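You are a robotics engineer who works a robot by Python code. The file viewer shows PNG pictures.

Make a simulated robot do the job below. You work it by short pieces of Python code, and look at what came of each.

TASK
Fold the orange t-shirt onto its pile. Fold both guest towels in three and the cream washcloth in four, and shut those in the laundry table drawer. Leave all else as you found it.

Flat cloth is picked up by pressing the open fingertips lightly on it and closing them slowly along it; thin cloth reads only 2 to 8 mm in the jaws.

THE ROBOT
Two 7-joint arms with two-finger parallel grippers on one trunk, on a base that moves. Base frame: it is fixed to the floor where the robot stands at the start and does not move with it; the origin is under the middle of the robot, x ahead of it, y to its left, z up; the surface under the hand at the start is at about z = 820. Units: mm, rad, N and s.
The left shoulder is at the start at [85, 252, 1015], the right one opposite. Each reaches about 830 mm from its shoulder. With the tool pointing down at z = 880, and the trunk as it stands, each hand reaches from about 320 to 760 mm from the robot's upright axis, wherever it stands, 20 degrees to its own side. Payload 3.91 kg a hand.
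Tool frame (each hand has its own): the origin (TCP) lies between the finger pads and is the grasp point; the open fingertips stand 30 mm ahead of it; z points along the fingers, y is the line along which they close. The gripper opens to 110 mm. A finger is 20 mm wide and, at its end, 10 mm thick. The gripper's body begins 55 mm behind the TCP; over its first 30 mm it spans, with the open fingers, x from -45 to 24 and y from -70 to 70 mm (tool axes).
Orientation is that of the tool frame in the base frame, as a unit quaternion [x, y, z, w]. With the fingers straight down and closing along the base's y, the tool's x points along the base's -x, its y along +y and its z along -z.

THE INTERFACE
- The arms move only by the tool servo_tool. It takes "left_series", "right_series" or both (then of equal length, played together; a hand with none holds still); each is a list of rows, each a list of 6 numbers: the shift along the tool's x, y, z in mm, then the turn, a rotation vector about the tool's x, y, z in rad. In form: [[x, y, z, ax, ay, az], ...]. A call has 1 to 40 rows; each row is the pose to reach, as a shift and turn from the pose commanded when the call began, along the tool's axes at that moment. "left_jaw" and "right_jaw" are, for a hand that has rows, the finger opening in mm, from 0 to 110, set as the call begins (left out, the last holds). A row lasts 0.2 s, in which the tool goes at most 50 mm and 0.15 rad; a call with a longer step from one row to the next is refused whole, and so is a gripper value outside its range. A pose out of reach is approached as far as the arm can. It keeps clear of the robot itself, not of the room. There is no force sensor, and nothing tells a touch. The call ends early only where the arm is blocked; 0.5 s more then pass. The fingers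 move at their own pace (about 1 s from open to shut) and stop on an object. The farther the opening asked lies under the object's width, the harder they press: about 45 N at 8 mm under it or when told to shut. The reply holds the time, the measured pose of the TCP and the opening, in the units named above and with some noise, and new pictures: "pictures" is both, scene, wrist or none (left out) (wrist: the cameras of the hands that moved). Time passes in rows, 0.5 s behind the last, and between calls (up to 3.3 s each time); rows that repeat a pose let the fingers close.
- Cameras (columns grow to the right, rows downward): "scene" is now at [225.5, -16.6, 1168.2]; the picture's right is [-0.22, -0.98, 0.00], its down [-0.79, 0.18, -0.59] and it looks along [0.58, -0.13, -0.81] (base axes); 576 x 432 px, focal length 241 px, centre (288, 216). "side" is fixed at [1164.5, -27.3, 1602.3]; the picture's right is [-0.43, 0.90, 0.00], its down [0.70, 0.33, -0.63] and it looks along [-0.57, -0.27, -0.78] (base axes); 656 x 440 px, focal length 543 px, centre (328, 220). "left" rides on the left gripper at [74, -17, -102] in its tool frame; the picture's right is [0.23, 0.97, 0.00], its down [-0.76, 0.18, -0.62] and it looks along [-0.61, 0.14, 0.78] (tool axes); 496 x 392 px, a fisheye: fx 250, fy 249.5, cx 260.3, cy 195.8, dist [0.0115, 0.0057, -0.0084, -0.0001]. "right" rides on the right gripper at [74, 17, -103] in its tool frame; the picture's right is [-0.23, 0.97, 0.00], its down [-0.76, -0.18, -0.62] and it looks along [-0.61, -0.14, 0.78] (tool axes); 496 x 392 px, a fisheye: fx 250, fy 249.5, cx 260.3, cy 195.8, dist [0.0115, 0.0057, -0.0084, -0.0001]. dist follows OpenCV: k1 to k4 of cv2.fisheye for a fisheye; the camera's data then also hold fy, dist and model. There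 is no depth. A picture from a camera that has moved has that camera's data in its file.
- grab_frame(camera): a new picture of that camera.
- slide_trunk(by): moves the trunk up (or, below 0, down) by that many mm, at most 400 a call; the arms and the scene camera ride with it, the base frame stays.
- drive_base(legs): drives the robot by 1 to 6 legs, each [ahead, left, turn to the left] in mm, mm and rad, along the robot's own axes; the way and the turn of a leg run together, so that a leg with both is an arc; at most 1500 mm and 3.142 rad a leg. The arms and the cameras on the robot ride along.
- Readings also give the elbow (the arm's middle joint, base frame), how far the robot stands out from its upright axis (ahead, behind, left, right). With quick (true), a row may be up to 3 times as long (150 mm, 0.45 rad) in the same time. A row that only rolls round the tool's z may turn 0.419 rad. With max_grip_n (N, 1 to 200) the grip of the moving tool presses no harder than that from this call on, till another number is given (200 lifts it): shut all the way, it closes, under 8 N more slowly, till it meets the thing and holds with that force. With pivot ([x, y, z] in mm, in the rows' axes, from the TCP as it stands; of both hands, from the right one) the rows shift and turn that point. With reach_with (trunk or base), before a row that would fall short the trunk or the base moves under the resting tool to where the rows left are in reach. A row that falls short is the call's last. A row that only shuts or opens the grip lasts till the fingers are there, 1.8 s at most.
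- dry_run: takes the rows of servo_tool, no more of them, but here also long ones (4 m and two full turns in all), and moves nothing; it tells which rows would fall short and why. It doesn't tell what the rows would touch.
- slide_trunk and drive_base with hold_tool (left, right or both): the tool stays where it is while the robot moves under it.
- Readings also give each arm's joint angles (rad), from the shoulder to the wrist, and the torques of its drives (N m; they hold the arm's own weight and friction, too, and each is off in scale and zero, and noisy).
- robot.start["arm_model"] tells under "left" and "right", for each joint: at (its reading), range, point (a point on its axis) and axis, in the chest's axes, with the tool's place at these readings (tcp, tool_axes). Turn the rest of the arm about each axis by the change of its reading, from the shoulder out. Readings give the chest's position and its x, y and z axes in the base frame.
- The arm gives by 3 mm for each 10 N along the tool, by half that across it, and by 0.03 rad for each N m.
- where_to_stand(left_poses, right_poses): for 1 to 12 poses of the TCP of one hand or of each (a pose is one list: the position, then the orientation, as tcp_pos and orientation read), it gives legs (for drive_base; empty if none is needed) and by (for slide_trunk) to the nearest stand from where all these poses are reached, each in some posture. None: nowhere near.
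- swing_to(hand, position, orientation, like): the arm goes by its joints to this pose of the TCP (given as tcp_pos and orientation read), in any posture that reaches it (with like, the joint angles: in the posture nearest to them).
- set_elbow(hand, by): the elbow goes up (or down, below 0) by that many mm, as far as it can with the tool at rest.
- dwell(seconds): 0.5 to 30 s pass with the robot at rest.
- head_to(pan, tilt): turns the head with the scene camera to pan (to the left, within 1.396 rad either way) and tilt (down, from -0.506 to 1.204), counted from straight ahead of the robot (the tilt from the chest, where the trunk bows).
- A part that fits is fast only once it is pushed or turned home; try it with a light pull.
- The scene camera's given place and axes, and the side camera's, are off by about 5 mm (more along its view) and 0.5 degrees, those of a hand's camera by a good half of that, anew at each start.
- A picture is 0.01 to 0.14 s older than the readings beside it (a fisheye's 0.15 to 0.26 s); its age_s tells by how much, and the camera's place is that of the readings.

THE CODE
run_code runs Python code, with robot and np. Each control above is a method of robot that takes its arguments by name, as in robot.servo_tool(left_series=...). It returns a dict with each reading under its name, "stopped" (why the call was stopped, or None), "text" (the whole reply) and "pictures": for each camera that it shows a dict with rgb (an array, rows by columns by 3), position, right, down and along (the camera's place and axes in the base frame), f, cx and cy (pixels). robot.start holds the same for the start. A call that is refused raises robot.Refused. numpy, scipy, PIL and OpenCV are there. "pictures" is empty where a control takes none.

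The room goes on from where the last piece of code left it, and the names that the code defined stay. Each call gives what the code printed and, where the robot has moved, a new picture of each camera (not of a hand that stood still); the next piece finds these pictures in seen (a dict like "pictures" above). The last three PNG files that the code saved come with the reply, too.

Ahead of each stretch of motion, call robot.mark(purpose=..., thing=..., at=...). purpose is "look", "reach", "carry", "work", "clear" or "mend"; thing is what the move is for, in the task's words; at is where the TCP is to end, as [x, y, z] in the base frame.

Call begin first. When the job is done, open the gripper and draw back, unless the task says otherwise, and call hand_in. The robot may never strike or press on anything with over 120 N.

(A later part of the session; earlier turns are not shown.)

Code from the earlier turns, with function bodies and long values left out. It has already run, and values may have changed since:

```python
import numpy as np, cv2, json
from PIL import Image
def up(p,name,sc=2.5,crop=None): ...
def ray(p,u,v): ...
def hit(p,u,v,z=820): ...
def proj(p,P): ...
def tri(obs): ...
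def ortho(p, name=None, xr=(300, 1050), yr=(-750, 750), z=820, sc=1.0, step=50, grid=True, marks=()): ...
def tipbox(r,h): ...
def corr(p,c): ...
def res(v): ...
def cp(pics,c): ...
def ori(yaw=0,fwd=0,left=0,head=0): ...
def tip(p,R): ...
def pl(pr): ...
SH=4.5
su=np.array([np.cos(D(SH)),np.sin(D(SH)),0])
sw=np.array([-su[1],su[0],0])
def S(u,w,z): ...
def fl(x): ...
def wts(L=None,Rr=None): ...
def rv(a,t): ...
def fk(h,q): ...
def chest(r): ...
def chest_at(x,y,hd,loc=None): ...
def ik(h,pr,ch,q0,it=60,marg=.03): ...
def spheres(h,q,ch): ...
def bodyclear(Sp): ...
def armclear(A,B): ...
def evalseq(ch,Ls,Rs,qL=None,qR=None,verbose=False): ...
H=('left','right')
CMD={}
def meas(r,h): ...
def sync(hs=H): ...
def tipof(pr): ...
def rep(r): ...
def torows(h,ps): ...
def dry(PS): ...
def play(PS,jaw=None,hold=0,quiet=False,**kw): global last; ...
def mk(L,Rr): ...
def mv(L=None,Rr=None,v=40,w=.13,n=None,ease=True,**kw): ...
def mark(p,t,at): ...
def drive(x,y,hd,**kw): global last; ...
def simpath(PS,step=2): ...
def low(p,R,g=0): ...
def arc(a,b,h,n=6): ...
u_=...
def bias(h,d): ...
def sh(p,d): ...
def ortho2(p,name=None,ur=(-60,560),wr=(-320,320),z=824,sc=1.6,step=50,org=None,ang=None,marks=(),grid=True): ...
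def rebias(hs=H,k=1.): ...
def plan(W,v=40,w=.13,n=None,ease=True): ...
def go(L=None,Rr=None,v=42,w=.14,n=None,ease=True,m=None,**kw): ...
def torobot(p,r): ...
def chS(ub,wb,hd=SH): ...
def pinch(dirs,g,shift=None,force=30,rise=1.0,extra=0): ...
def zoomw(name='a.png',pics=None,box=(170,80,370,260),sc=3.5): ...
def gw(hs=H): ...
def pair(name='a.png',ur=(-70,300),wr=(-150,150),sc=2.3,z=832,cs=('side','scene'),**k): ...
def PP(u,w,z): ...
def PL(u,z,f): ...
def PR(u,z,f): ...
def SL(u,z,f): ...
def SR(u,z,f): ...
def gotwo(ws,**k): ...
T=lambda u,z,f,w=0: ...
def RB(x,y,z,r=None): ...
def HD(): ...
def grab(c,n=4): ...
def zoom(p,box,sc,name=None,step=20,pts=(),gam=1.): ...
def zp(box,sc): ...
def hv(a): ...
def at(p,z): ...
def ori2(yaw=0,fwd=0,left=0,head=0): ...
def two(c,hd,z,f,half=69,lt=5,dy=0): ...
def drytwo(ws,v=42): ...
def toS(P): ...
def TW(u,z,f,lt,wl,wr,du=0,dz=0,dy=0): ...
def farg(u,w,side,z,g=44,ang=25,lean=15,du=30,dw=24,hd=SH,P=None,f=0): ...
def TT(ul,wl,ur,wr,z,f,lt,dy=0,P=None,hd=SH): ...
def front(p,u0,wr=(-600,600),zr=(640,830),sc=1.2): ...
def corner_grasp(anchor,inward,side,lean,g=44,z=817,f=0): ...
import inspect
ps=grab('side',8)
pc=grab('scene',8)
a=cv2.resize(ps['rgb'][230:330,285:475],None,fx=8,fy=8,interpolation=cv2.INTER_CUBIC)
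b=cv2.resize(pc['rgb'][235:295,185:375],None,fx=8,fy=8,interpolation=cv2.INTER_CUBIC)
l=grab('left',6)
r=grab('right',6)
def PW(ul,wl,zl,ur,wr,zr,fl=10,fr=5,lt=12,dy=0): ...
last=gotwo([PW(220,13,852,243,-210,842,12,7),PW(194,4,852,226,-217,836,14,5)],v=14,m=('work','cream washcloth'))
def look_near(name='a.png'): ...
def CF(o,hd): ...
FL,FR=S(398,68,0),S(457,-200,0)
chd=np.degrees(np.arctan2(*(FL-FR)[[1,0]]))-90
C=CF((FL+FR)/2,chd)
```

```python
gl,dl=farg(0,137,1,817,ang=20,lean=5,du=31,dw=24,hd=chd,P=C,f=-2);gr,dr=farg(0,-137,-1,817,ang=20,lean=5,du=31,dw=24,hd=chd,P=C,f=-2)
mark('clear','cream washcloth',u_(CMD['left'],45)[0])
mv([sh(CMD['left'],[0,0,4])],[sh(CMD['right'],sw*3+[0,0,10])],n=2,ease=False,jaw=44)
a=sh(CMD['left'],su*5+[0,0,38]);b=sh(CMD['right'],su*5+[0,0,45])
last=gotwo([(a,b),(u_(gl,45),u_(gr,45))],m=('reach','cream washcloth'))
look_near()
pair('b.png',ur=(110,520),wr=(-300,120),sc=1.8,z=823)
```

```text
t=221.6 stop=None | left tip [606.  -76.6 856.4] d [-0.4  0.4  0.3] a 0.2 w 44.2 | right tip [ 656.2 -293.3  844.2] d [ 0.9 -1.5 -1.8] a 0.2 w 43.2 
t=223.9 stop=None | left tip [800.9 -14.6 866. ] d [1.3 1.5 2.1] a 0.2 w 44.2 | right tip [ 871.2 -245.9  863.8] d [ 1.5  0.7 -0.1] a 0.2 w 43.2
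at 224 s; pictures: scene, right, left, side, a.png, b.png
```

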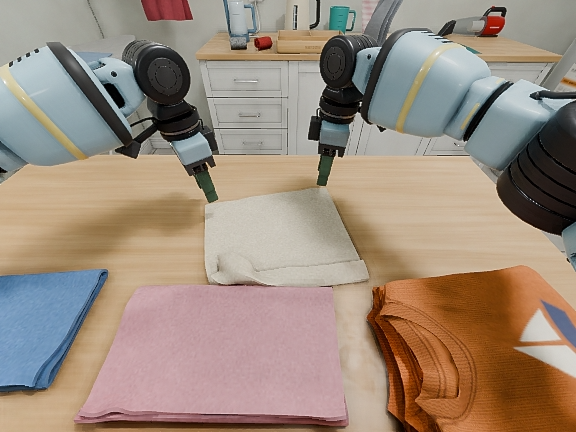

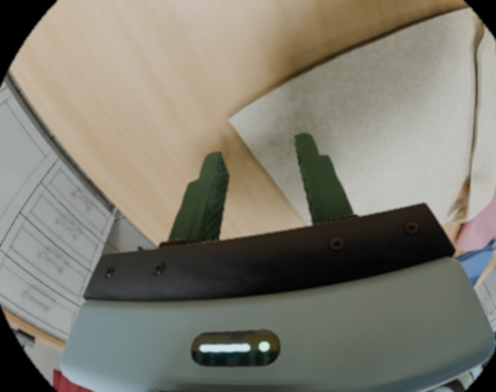

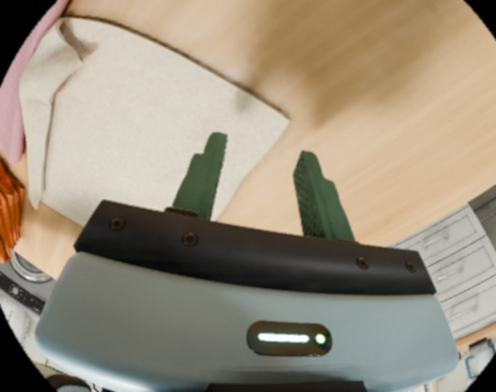

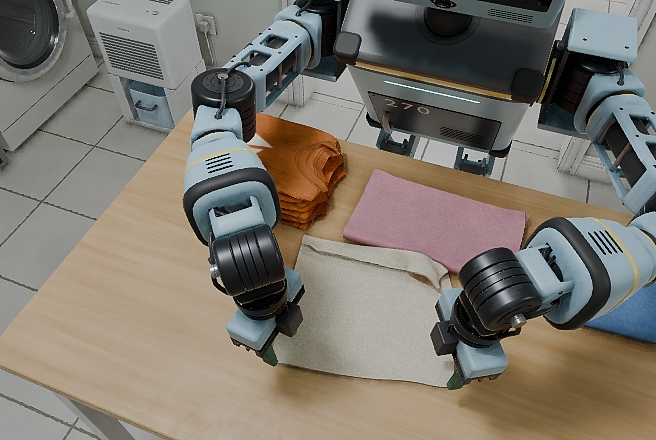

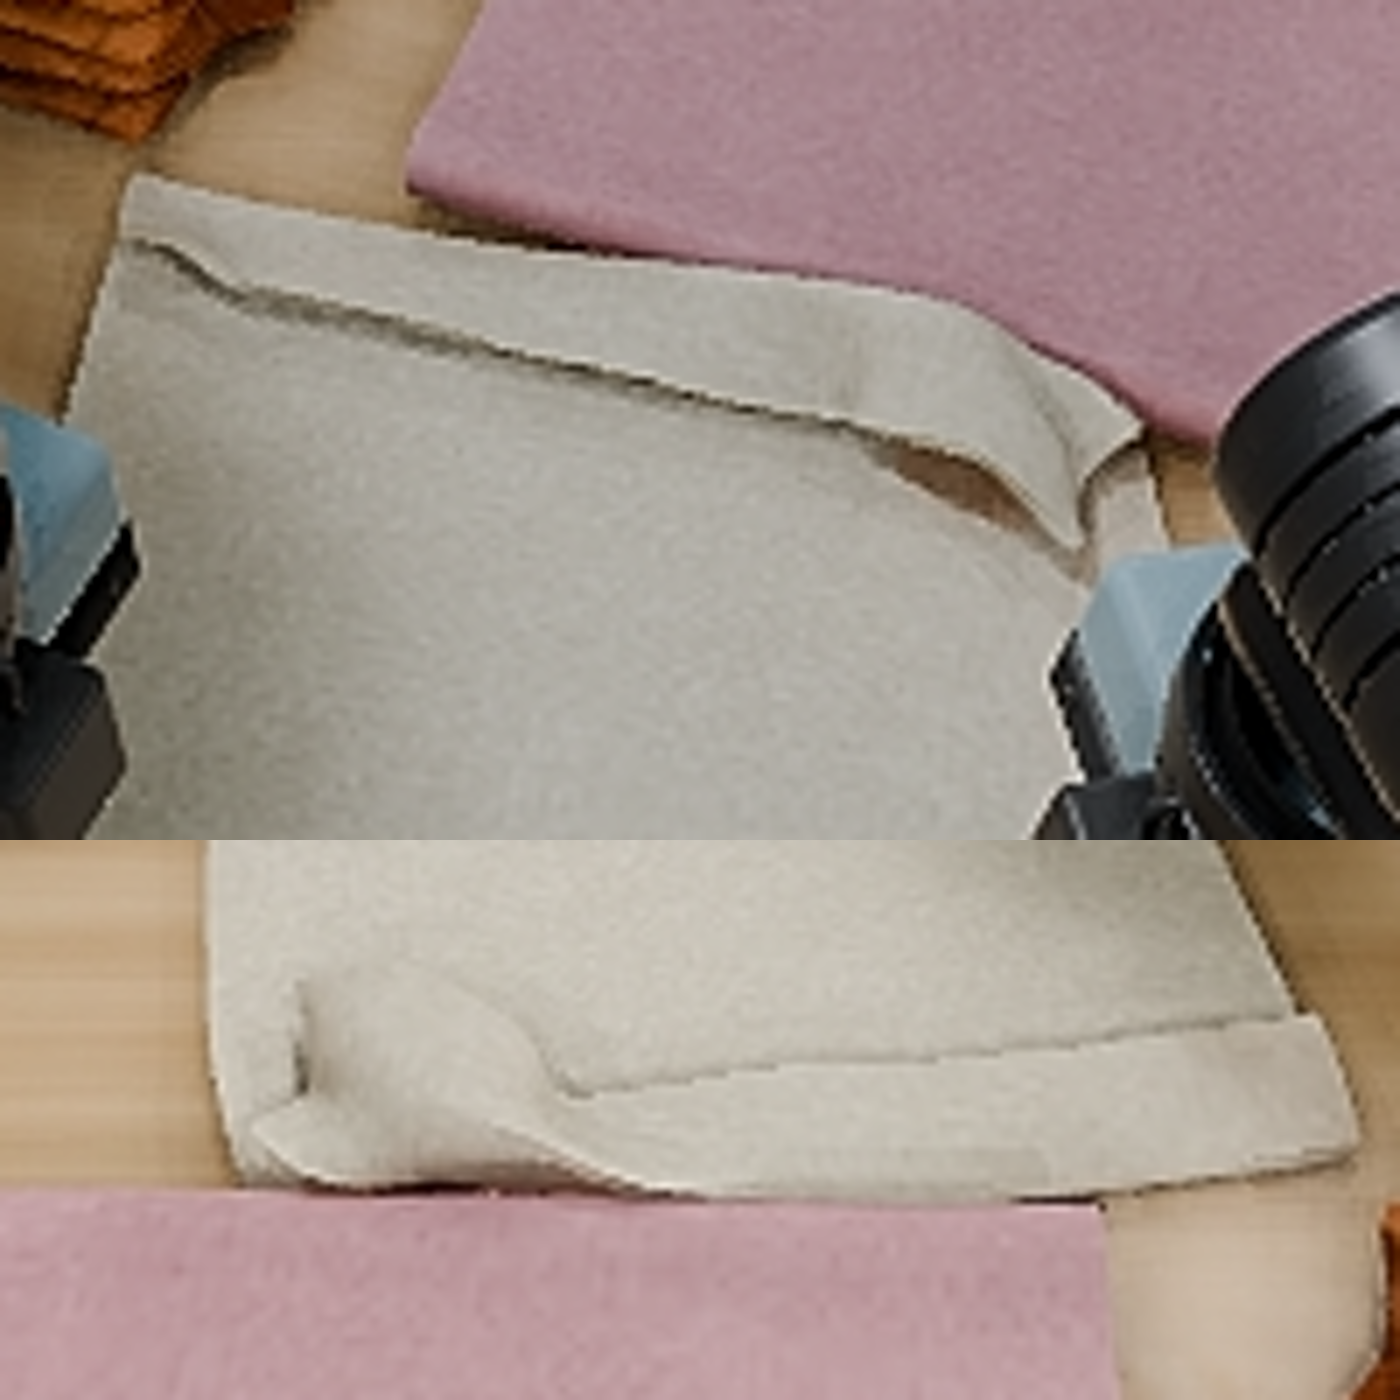

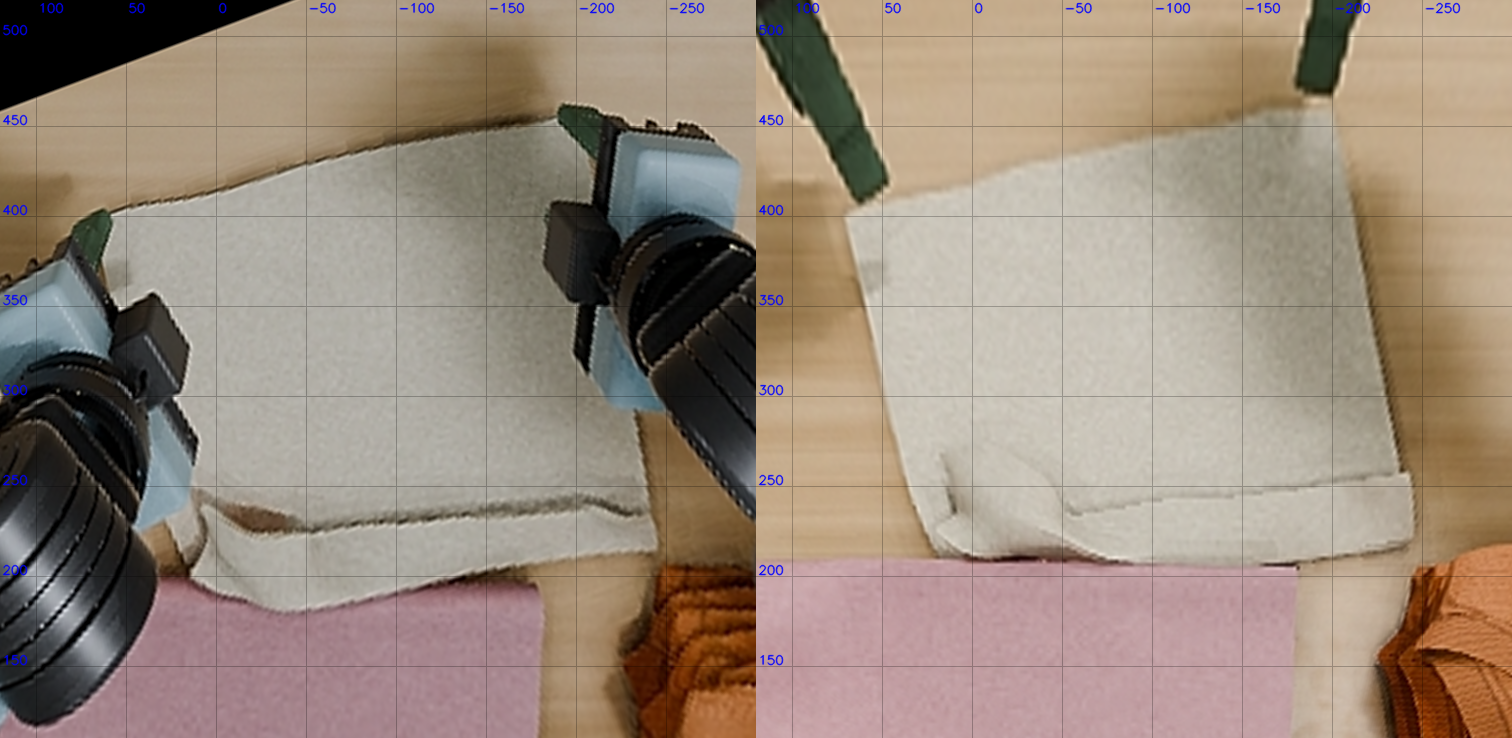

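```python
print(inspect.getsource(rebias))
rebias(.8)
gl,dl=farg(1,137,1,817,ang=20,lean=5,du=29,dw=23,hd=chd,P=C,f=-2);gr,dr=farg(1,-137,-1,817,ang=20,lean=5,du=29,dw=23,hd=chd,P=C,f=-2)
last=gotwo([(u_(gl,12),u_(gr,12)),(gl,gr)],v=[25,8],m=('reach','cream washcloth'))
w0=gw()
pinch({'left':-dl,'right':-dr},44,shift=14,force=30)
w1=gw()
zoomw('a.png',w0,box=(150,60,390,260),sc=3);zoomw('b.png',w1,box=(150,60,390,260),sc=3)
```

```text
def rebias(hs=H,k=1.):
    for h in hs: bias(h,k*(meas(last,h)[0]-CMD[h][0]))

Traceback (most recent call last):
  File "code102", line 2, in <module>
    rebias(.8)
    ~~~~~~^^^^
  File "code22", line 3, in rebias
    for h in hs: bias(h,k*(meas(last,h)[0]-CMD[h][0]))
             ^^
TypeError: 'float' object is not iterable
at 224 s; pictures: none, as the robot has not moved
```

```python
rebias(k=.8)
gl,dl=farg(1,137,1,817,ang=20,lean=5,du=29,dw=23,hd=chd,P=C,f=-2);gr,dr=farg(1,-137,-1,817,ang=20,lean=5,du=29,dw=23,hd=chd,P=C,f=-2)
last=gotwo([(u_(gl,12),u_(gr,12)),(gl,gr)],v=[25,8],m=('reach','cream washcloth'))
w0=gw()
pinch({'left':-dl,'right':-dr},44,shift=14,force=30)
w1=gw()
zoomw('a.png',w0,box=(150,60,390,260),sc=3);zoomw('b.png',w1,box=(150,60,390,260),sc=3)
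```

```text
t=225.2 stop=None | left tip [801.3 -16.  823.1] d [-1.  -1.6  4.2] a 0.2 w 44.2 | right tip [ 873.7 -250.3  821.3] d [ 0.6 -3.5  2.4] a 0.5 w 43.4 
t=228.3 stop=None | left tip [787.6 -23.6 824.3] d [-3.5 -0.9  5.4] a 0.1 w 5.0 | right tip [ 860.8 -248.6  824.5] d [ 1.6 -2.4  5.6] a 0.7 w 11.6 
t=229.0 stop=None | left tip [787.6 -23.8 824.4] d [-2.9 -0.4  4.5] a 0.5 w 4.5 | right tip [ 858.2 -248.3  823.2] d [-0.  -2.4  3.3] a 0.7 w 2.9
at 229 s; pictures: scene, right, left, side, a.png, b.png
```

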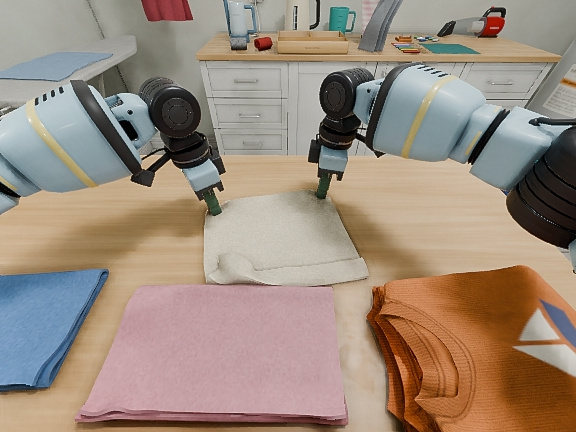

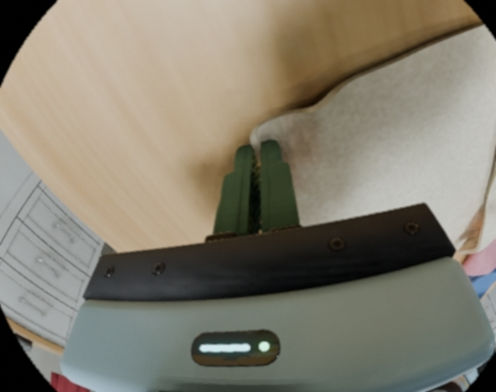

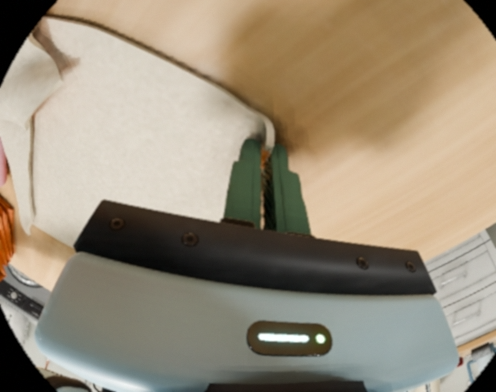

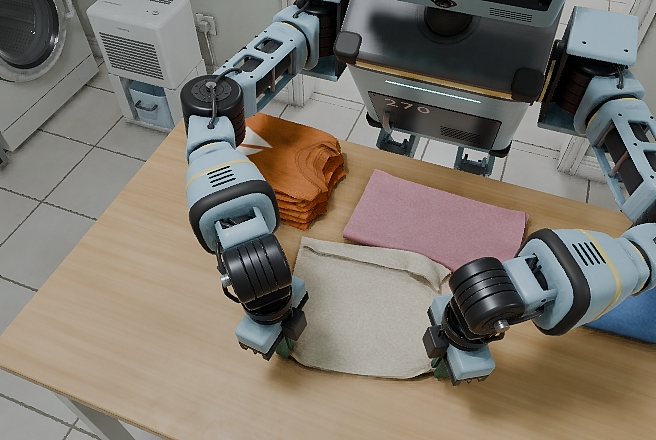

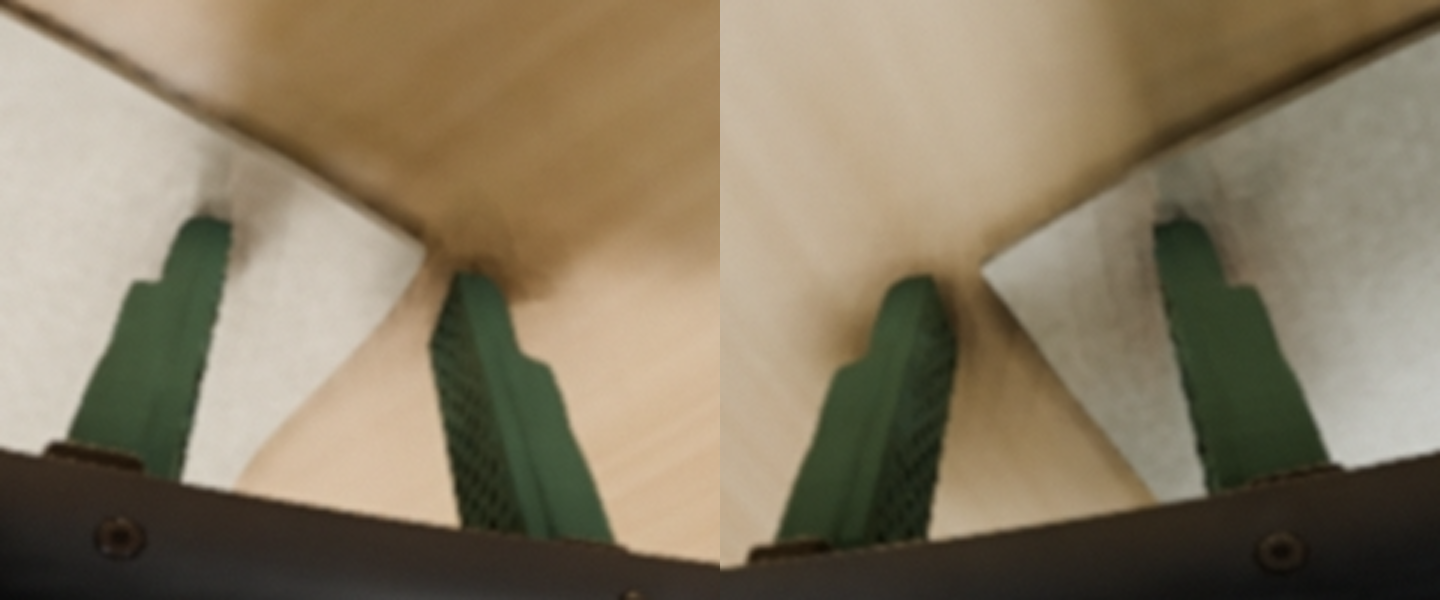

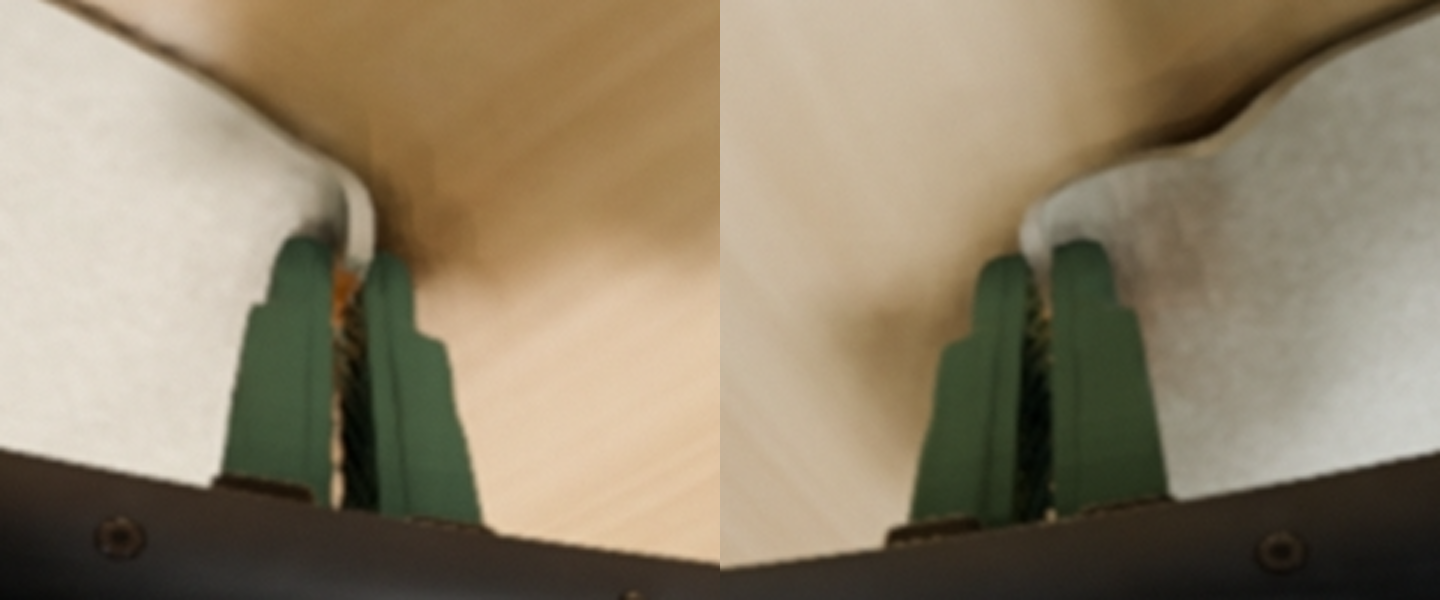

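```python
mid=(tipof(CMD['left'])+tipof(CMD['right']))/2;print(toS(mid),np.linalg.norm(tipof(CMD['left'])-tipof(CMD['right'])))
def WC(u,w,z,f,lt,hd=SH,half=115,dy=-18): return two(S(u,w,0),hd,z,f,half,lt,dy)
ws=[WC(402,-71,865,5,7,chd-1,116.5,-20),WC(402,-76,960,26,14,SH+8,116),WC(402,-82,1050,46,21,SH+3),WC(402,-85,1112,58,24)]
drytwo(ws)
last=gotwo(ws,v=36,m=('carry','cream washcloth'))
```

```text
[406.6 -70.6 819.9] 232.78828200655943
10 dry: every row is in reach
t=231.4 stop=None | left tip [ 808.9  -36.7 1110.4] d [-2.7 -2.  -1.5] a 0.3 w 4.4 | right tip [ 828.9 -268.7 1112.7] d [-0.7 -4.7  0.7] a 0.1 w 2.9
at 231 s; pictures: scene, right, left, side
```

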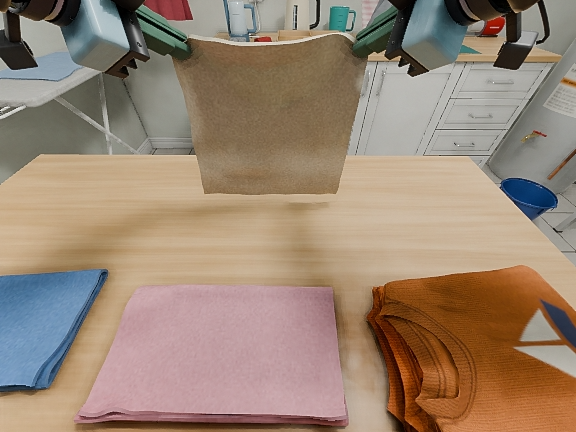

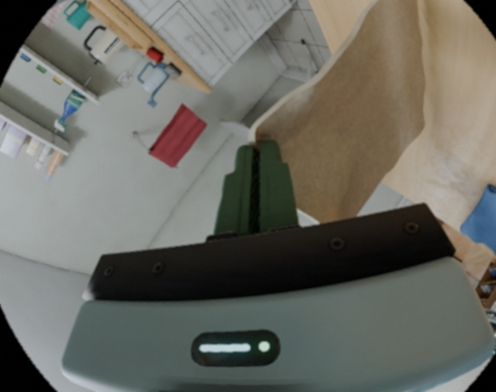

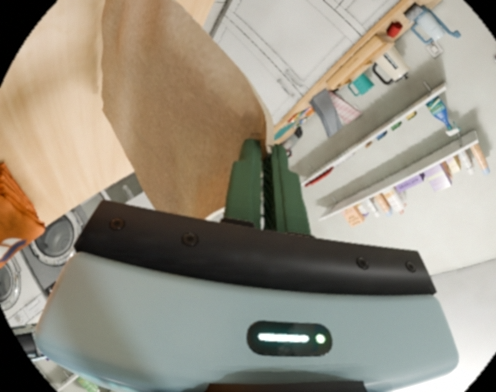

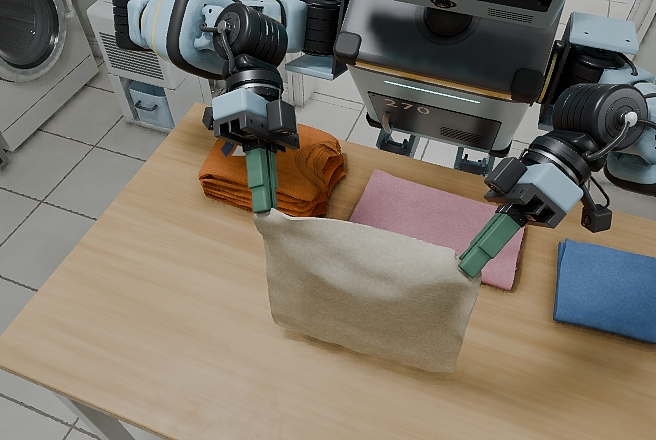

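```python
ps=grab('side',4);pc=grab('scene',4)
zoom(ps,(245,190,505,390),4,'a.png');zoom(pc,(160,20,390,215),4,'b.png')
for a,b in [((204,193),(455,373)),((338,193),(274,322))]:
    r=tri([(pc,*a),(ps,*b)]);print(r, toS(r[0] if isinstance(r,tuple) else r))
```

```text
(array([801.6,  -2.9, 860.5]), [0.9, 0.9]) [394.5  62.5 860.5]
(array([ 835.4, -279.1,  850.4]), [1.4, 1.4]) [ 406.5 -215.5  850.4]
at 235 s; pictures: a.png, b.png
```

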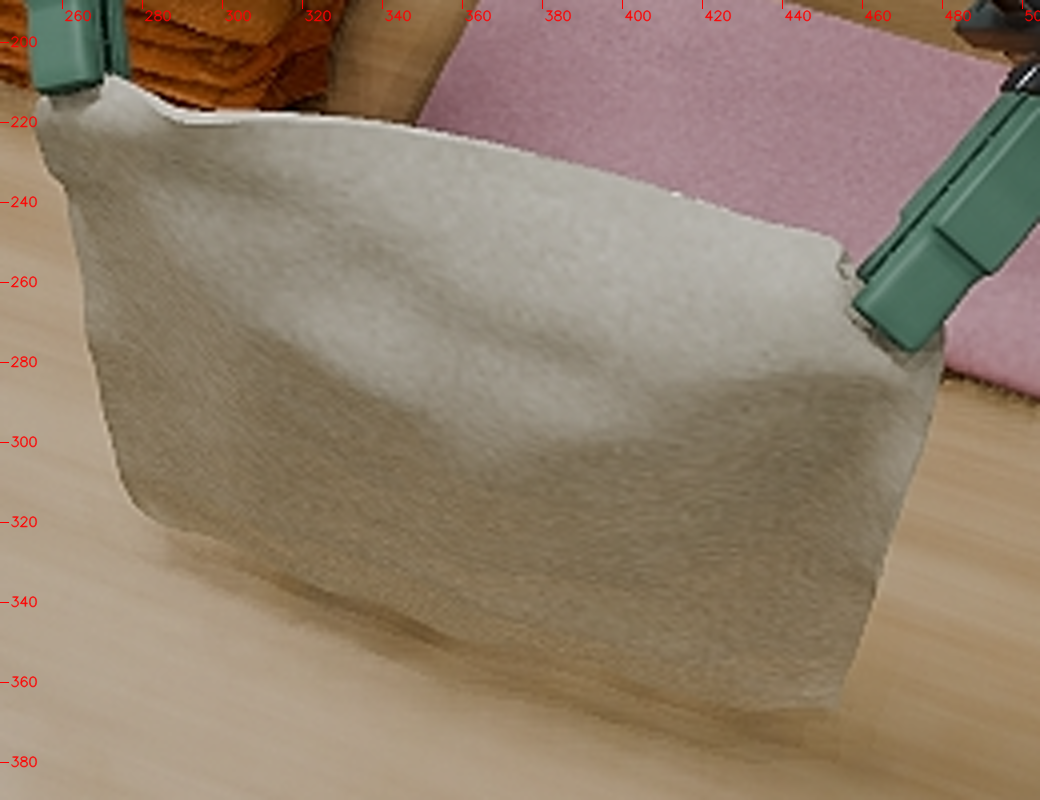

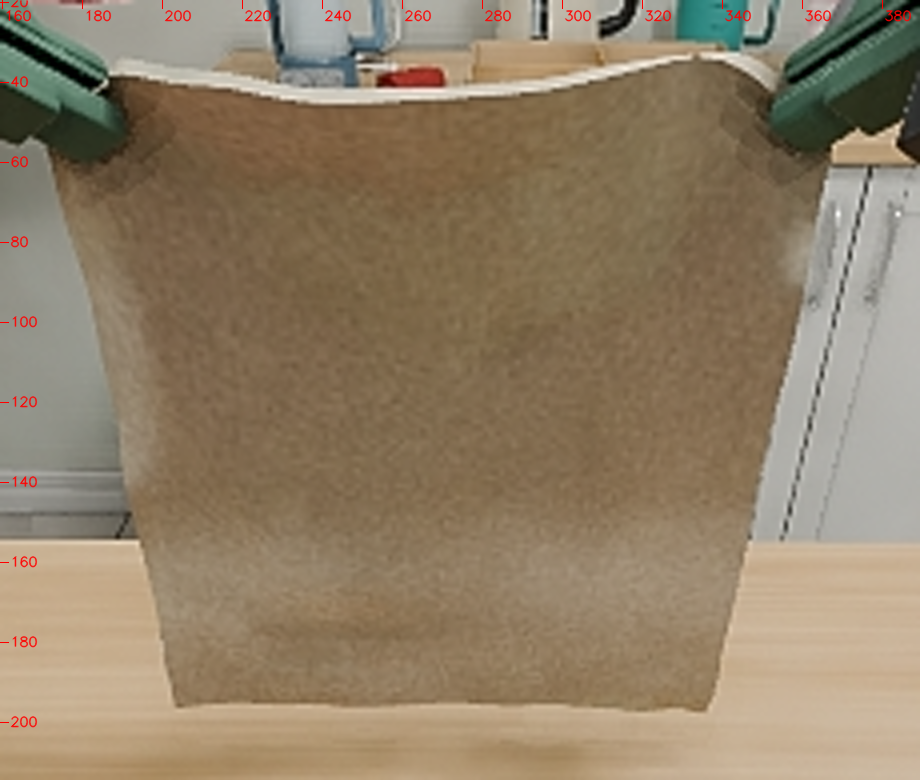

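```python
ws=[WC(396,-85,1080,52,22),WC(362,-85,1052,45,20),WC(322,-85,1012,35,17),WC(280,-85,962,22,13)]
drytwo(ws)
last=gotwo(ws,v=22,m=('work','cream washcloth'))
pair('b.png',ur=(170,500),wr=(-280,110),sc=2,z=823)
```

```text
6 dry: every row is in reach
t=237.0 stop=None | left tip [688.1 -44.8 963.5] d [-1.9 -0.6  1.5] a 0.4 w 4.4 | right tip [ 706.1 -275.1  961.3] d [-2.  -1.4 -0.7] a 0.3 w 2.9
at 237 s; pictures: scene, right, left, side, b.png
```

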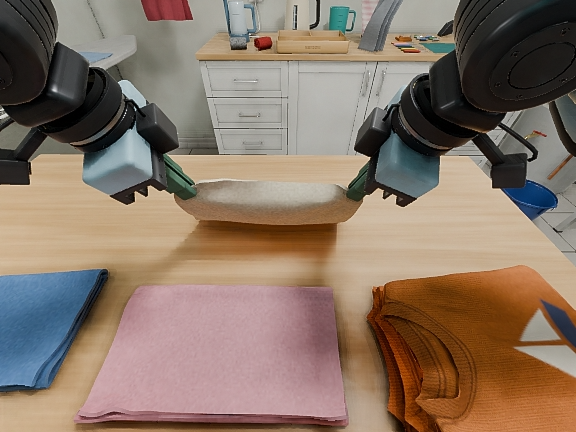

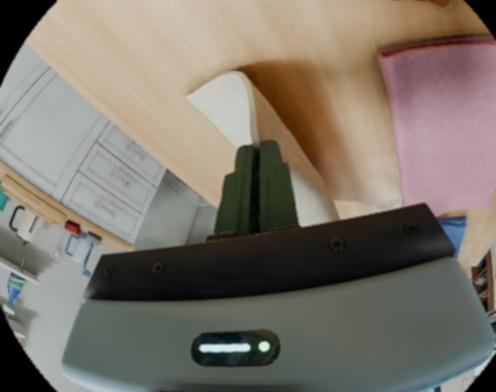

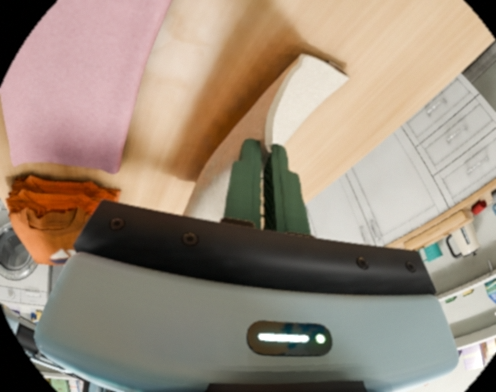

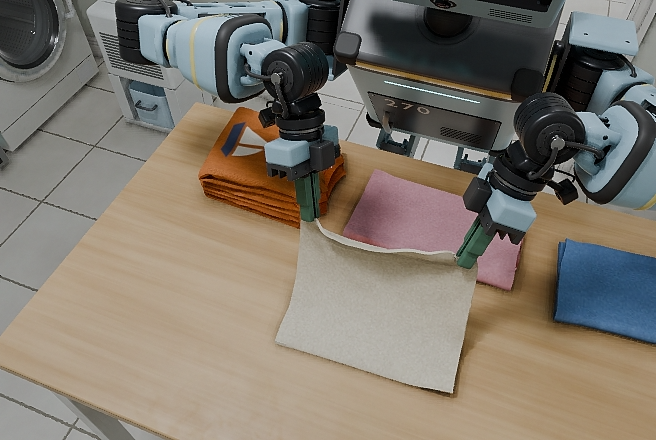

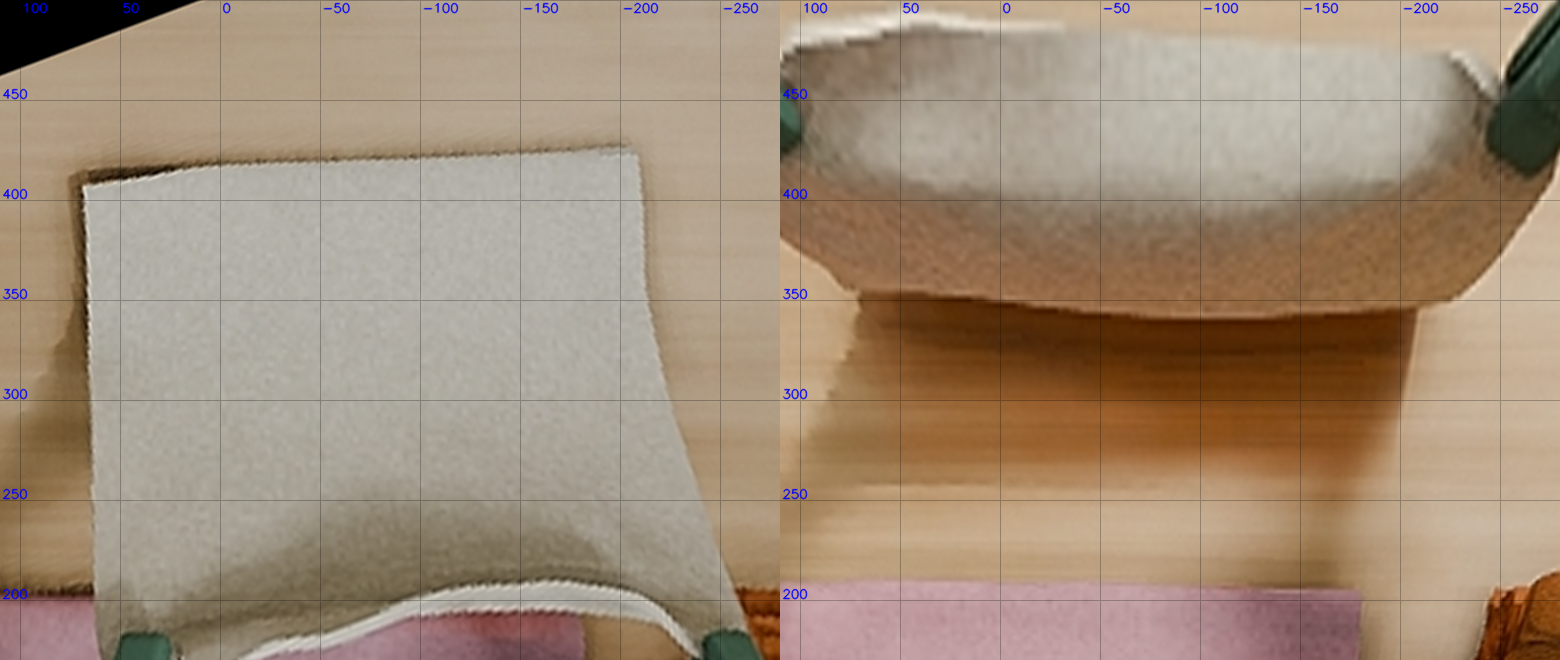

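```python
ps=grab('side',4);l=grab('left',3);r=grab('right',3)
cs=[]
for cam,a,b in [(l,(346,75),(453,393)),(r,(187,97),(276,344))]:
    t=tri([(cam,*a),(ps,*b)]);print(toS(t[0]),t[1],toS(hit(cam,*a,823)),toS(hit(ps,*b,823)))
FL,FR=S(413,68,0),S(427,-208,0)
chd=np.degrees(np.arctan2(*(FL-FR)[[1,0]]))-90;C=CF((FL+FR)/2,chd);print(chd)
def WK(u,z,f,lt,w=0,half=115,dy=-15): return two(C(u,w,0),chd,z,f,half,lt,dy)
for fe in(-20,-15,-10):
    ws=[WK(-141,940,17,12,-5),WK(-115,916,10,10,-2),WK(-72,887,0,8),WK(-38,858,fe*.7,6),WK(-21,838,fe,5)]
    print(fe,end=' ');drytwo(ws)
```

```text
[410.9  68.  832. ] [1.5, 1.5] [419.2  64.3 823. ] [407.3  70.1 823. ]
[ 427.1 -203.   822.2] [0.8, 0.8] [ 425.9 -202.7  823. ] [ 427.8 -203.5  823. ]
7.403818865096255
-20 7 dry: every row is in reach
-15 7 dry: every row is in reach
-10 7 dry: every row is in reach
at 237 s; pictures: scene, side
```

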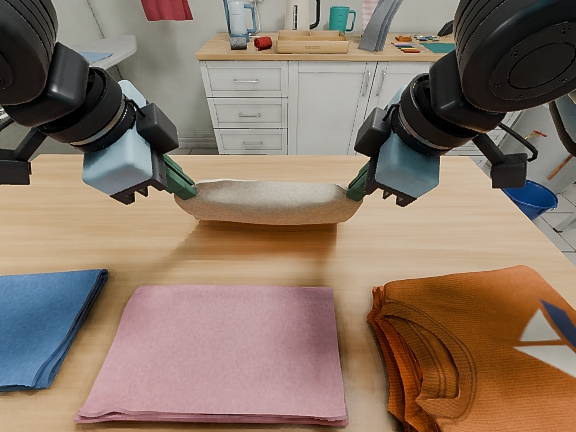

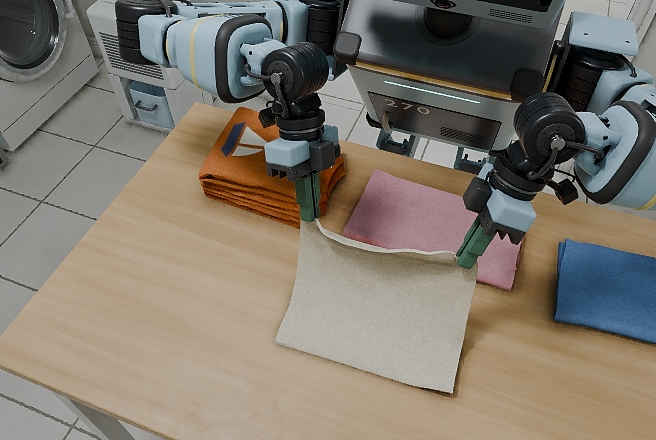

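```python
FL,FR=S(413,68,0),S(427,-206,0)
chd=np.degrees(np.arctan2(*(FL-FR)[[1,0]]))-90;C=CF((FL+FR)/2,chd)
rebias(k=.6)
ws=[WK(-141,940,17,12,-5),WK(-115,916,10,10,-2),WK(-72,887,-2,8),WK(-38,858,-13,6),WK(-21,838,-18,5)]
last=gotwo(ws,v=[24,24,24,22,14],m=('work','cream washcloth'))
pair('b.png',ur=(200,500),wr=(-280,110),sc=2,z=825)
zoomw('a.png',gw(),box=(110,30,430,270),sc=2.4)
```

```text
t=240.1 stop=None | left tip [801.7 -21.  837.7] d [-0.1 -0.5 -0.2] a 0.4 w 4.4 | right tip [ 832.2 -249.4  838.2] d [ 0.6 -0.7  0.3] a 0.4 w 2.6
at 240 s; pictures: scene, right, left, side, b.png, a.png
```

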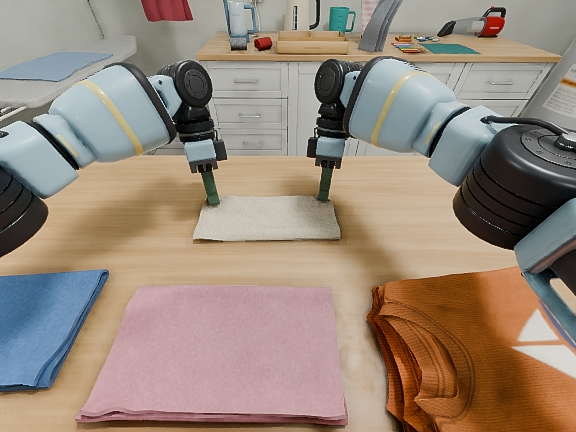

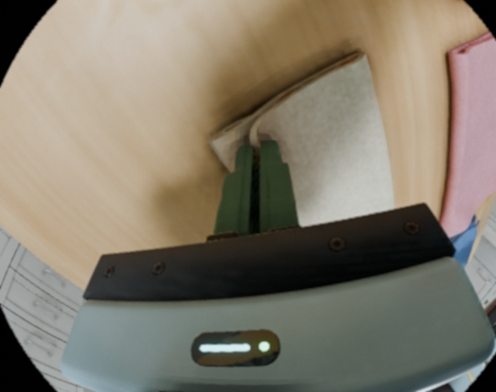

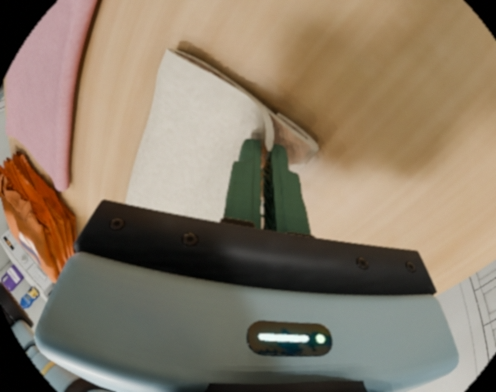

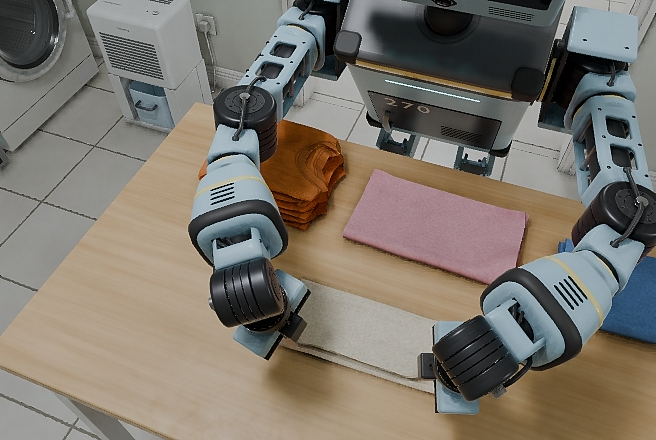

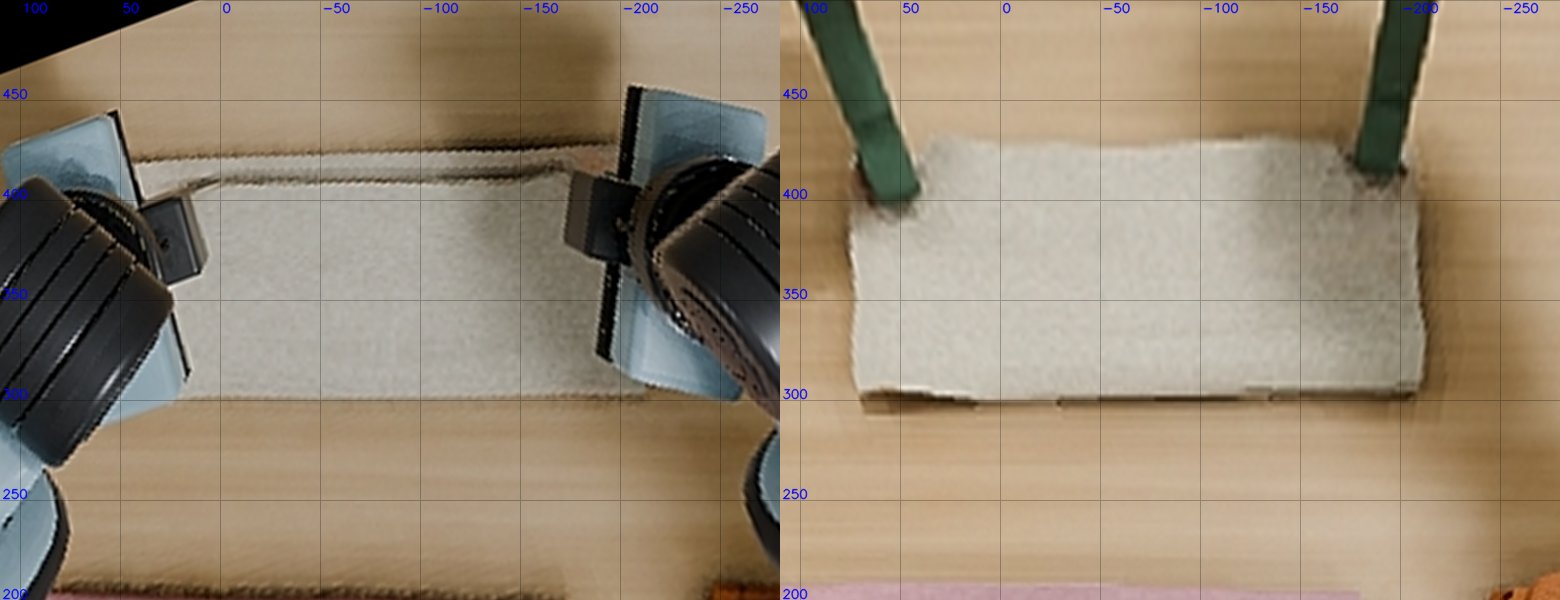

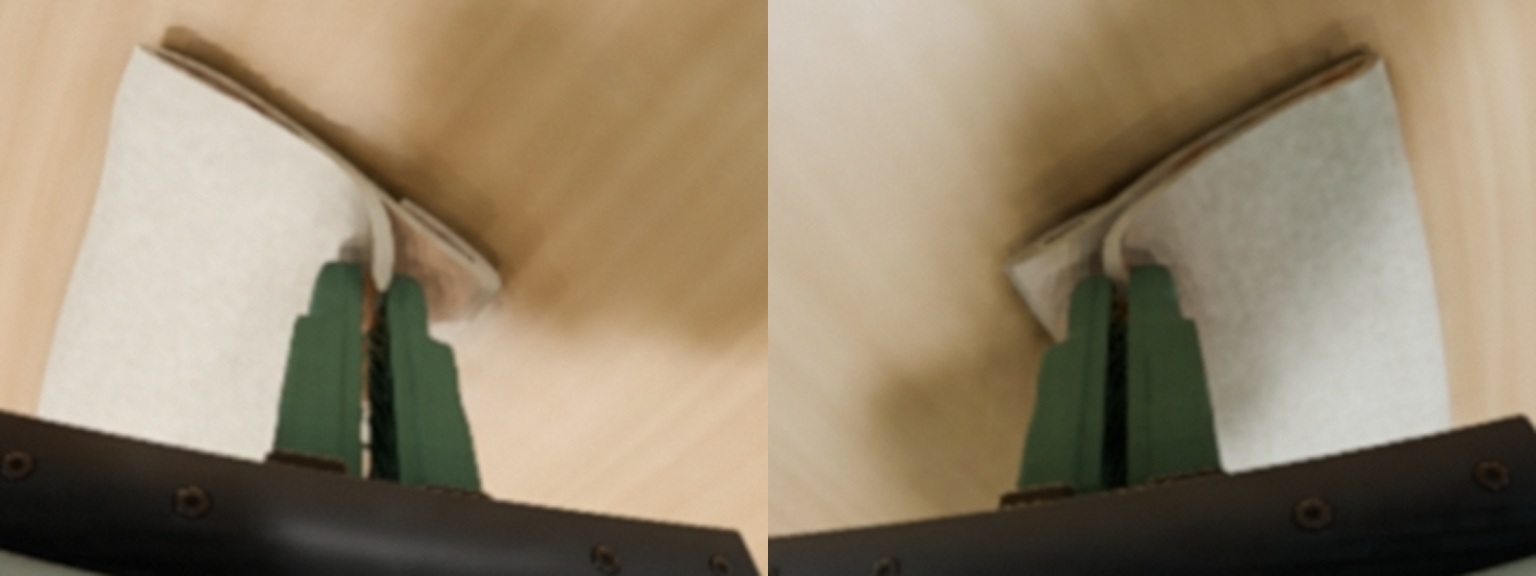

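```python
l=grab('left',10);r=grab('right',10)
a=cv2.resize(l['rgb'][85:185,240:340],None,fx=7.5,fy=7.5,interpolation=cv2.INTER_CUBIC)
b=cv2.resize(r['rgb'][85:185,190:290],None,fx=7.5,fy=7.5,interpolation=cv2.INTER_CUBIC)
Image.fromarray(np.hstack([a,b])).save('a.png')
ps=grab('side',10)
zoom(ps,(270,270,460,410),7,'b.png')
for cam,pts in [(l,[(277,113),(319,148),(168,50)]),(r,[(210,141),(245,117),(364,53)])]:
    print([toS(hit(cam,*p,824)).round() for p in pts])
```

```text
[array([384.,  68., 824.]), array([418.,  67., 824.]), array([298.,  62., 824.])]
[array([ 425., -207.,  824.]), array([ 399., -208.,  824.]), array([ 303., -209.,  824.])]
at 240 s; pictures: a.png, b.png
```

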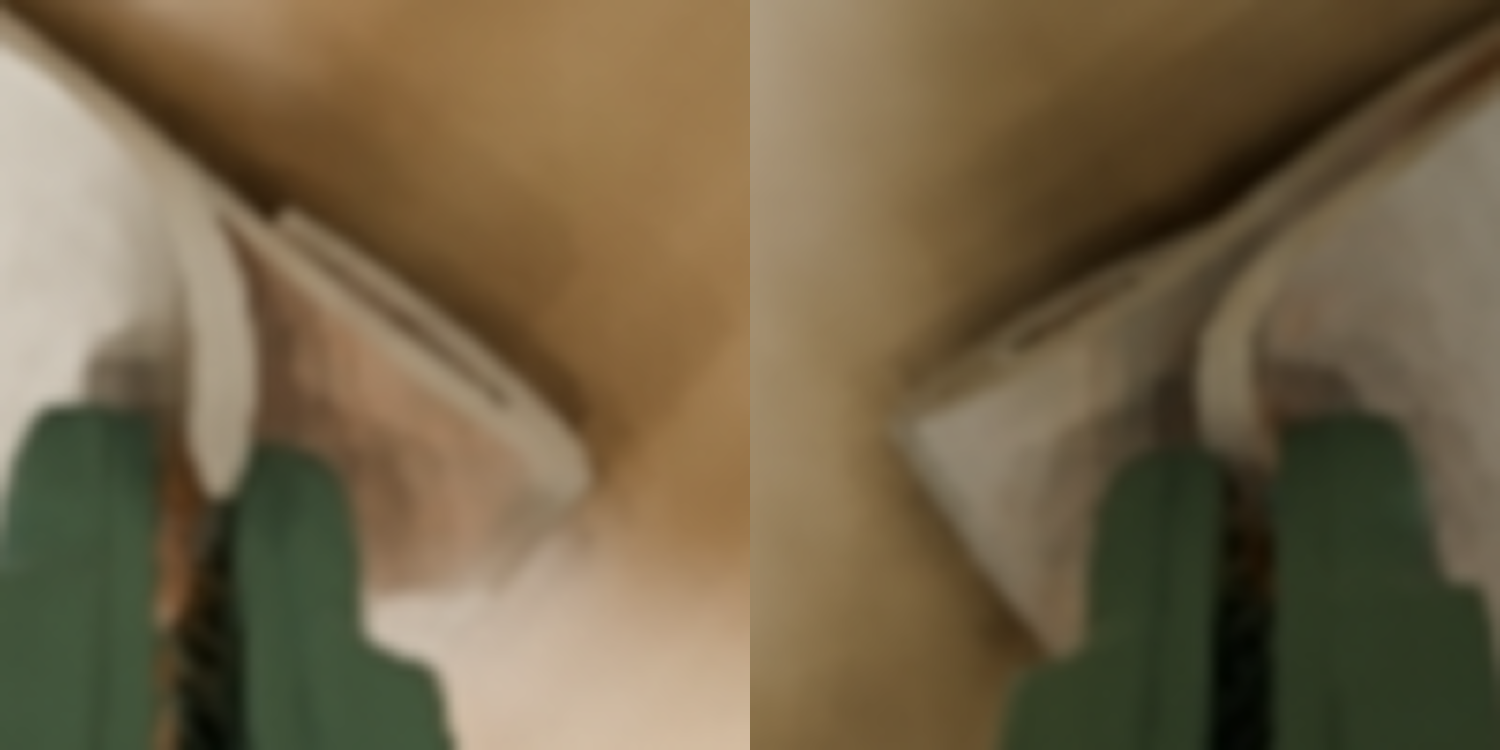

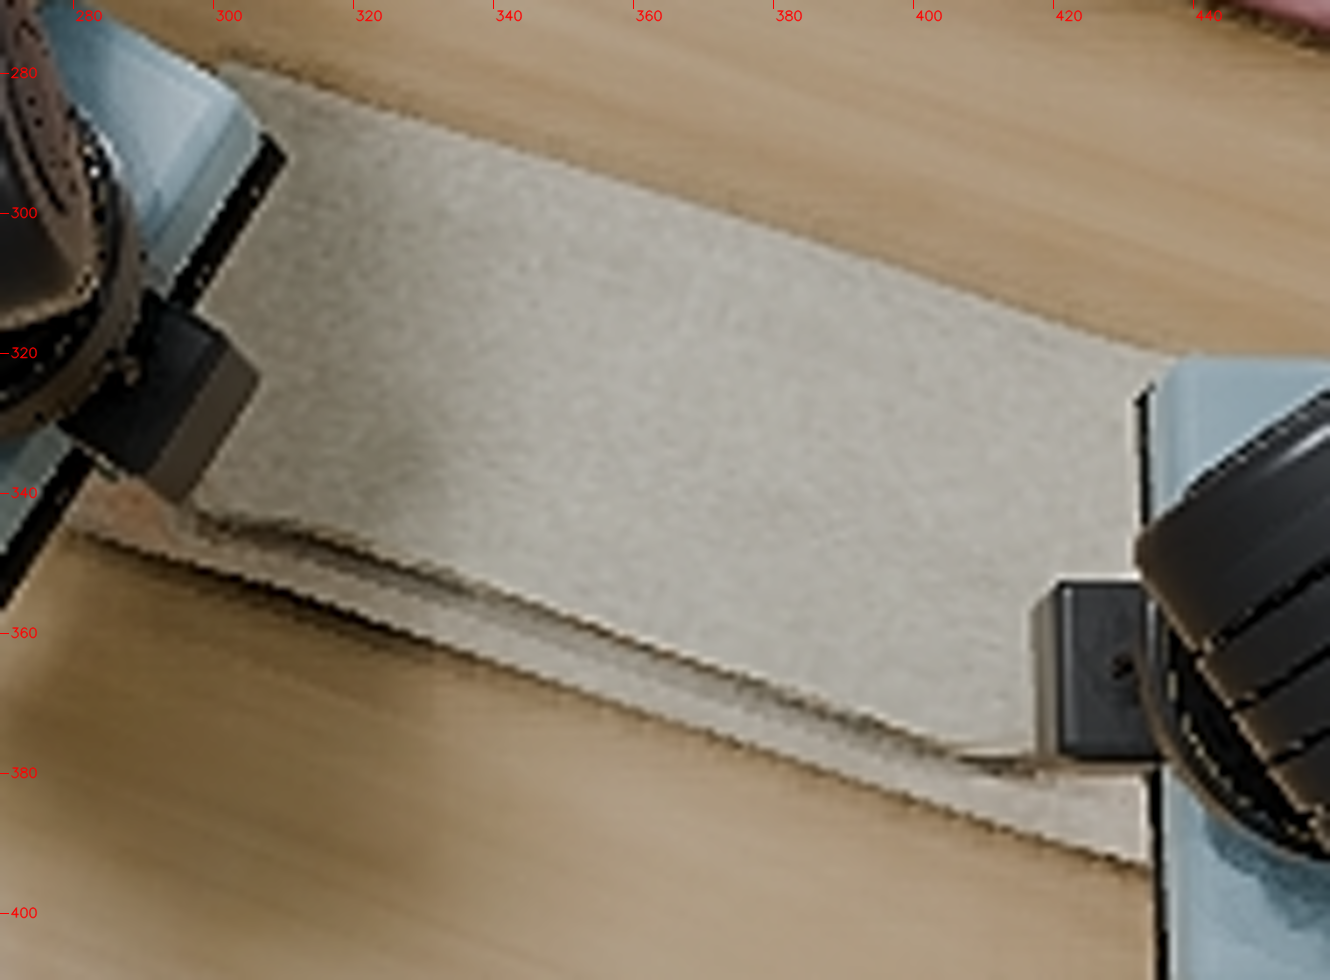

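```python
def WC(u,w,z,f,lt,hd=SH,half=115,dy=-16): return two(S(u,w,0),hd,z,f,half,lt,dy)
ws=[WC(375,-72,895,0,8,chd),WC(395,-74,990,28,15,SH+2),WC(432,-76,1065,47,21),WC(450,-78,1098,54,23)]
drytwo(ws)
last=gotwo(ws,v=[36,40,34,20],m=('mend','cream washcloth'))
l=grab('left',2);r=grab('right',2)
Image.fromarray(np.hstack([cv2.resize(l['rgb'][0:240,40:320],None,fx=2.8,fy=2.8,interpolation=cv2.INTER_CUBIC),cv2.resize(r['rgb'][0:240,210:490],None,fx=2.8,fy=2.8,interpolation=cv2.INTER_CUBIC)])).save('a.png')
ps=grab('side',1);pc=grab('scene',1)
zoom(ps,(235,220,495,420),4,'b.png');zoom(pc,(160,20,390,215),4,'c.png')
```

```text
11 dry: every row is in reach
t=242.8 stop=None | left tip [ 859.4  -24.  1097.5] d [ 0.5 -0.1 -0.3] a 0.5 w 4.3 | right tip [ 879.  -255.1 1098.9] d [ 2.  -1.8  0.8] a 0.3 w 2.6
at 244 s; pictures: scene, right, left, side, a.png, b.png, c.png
```

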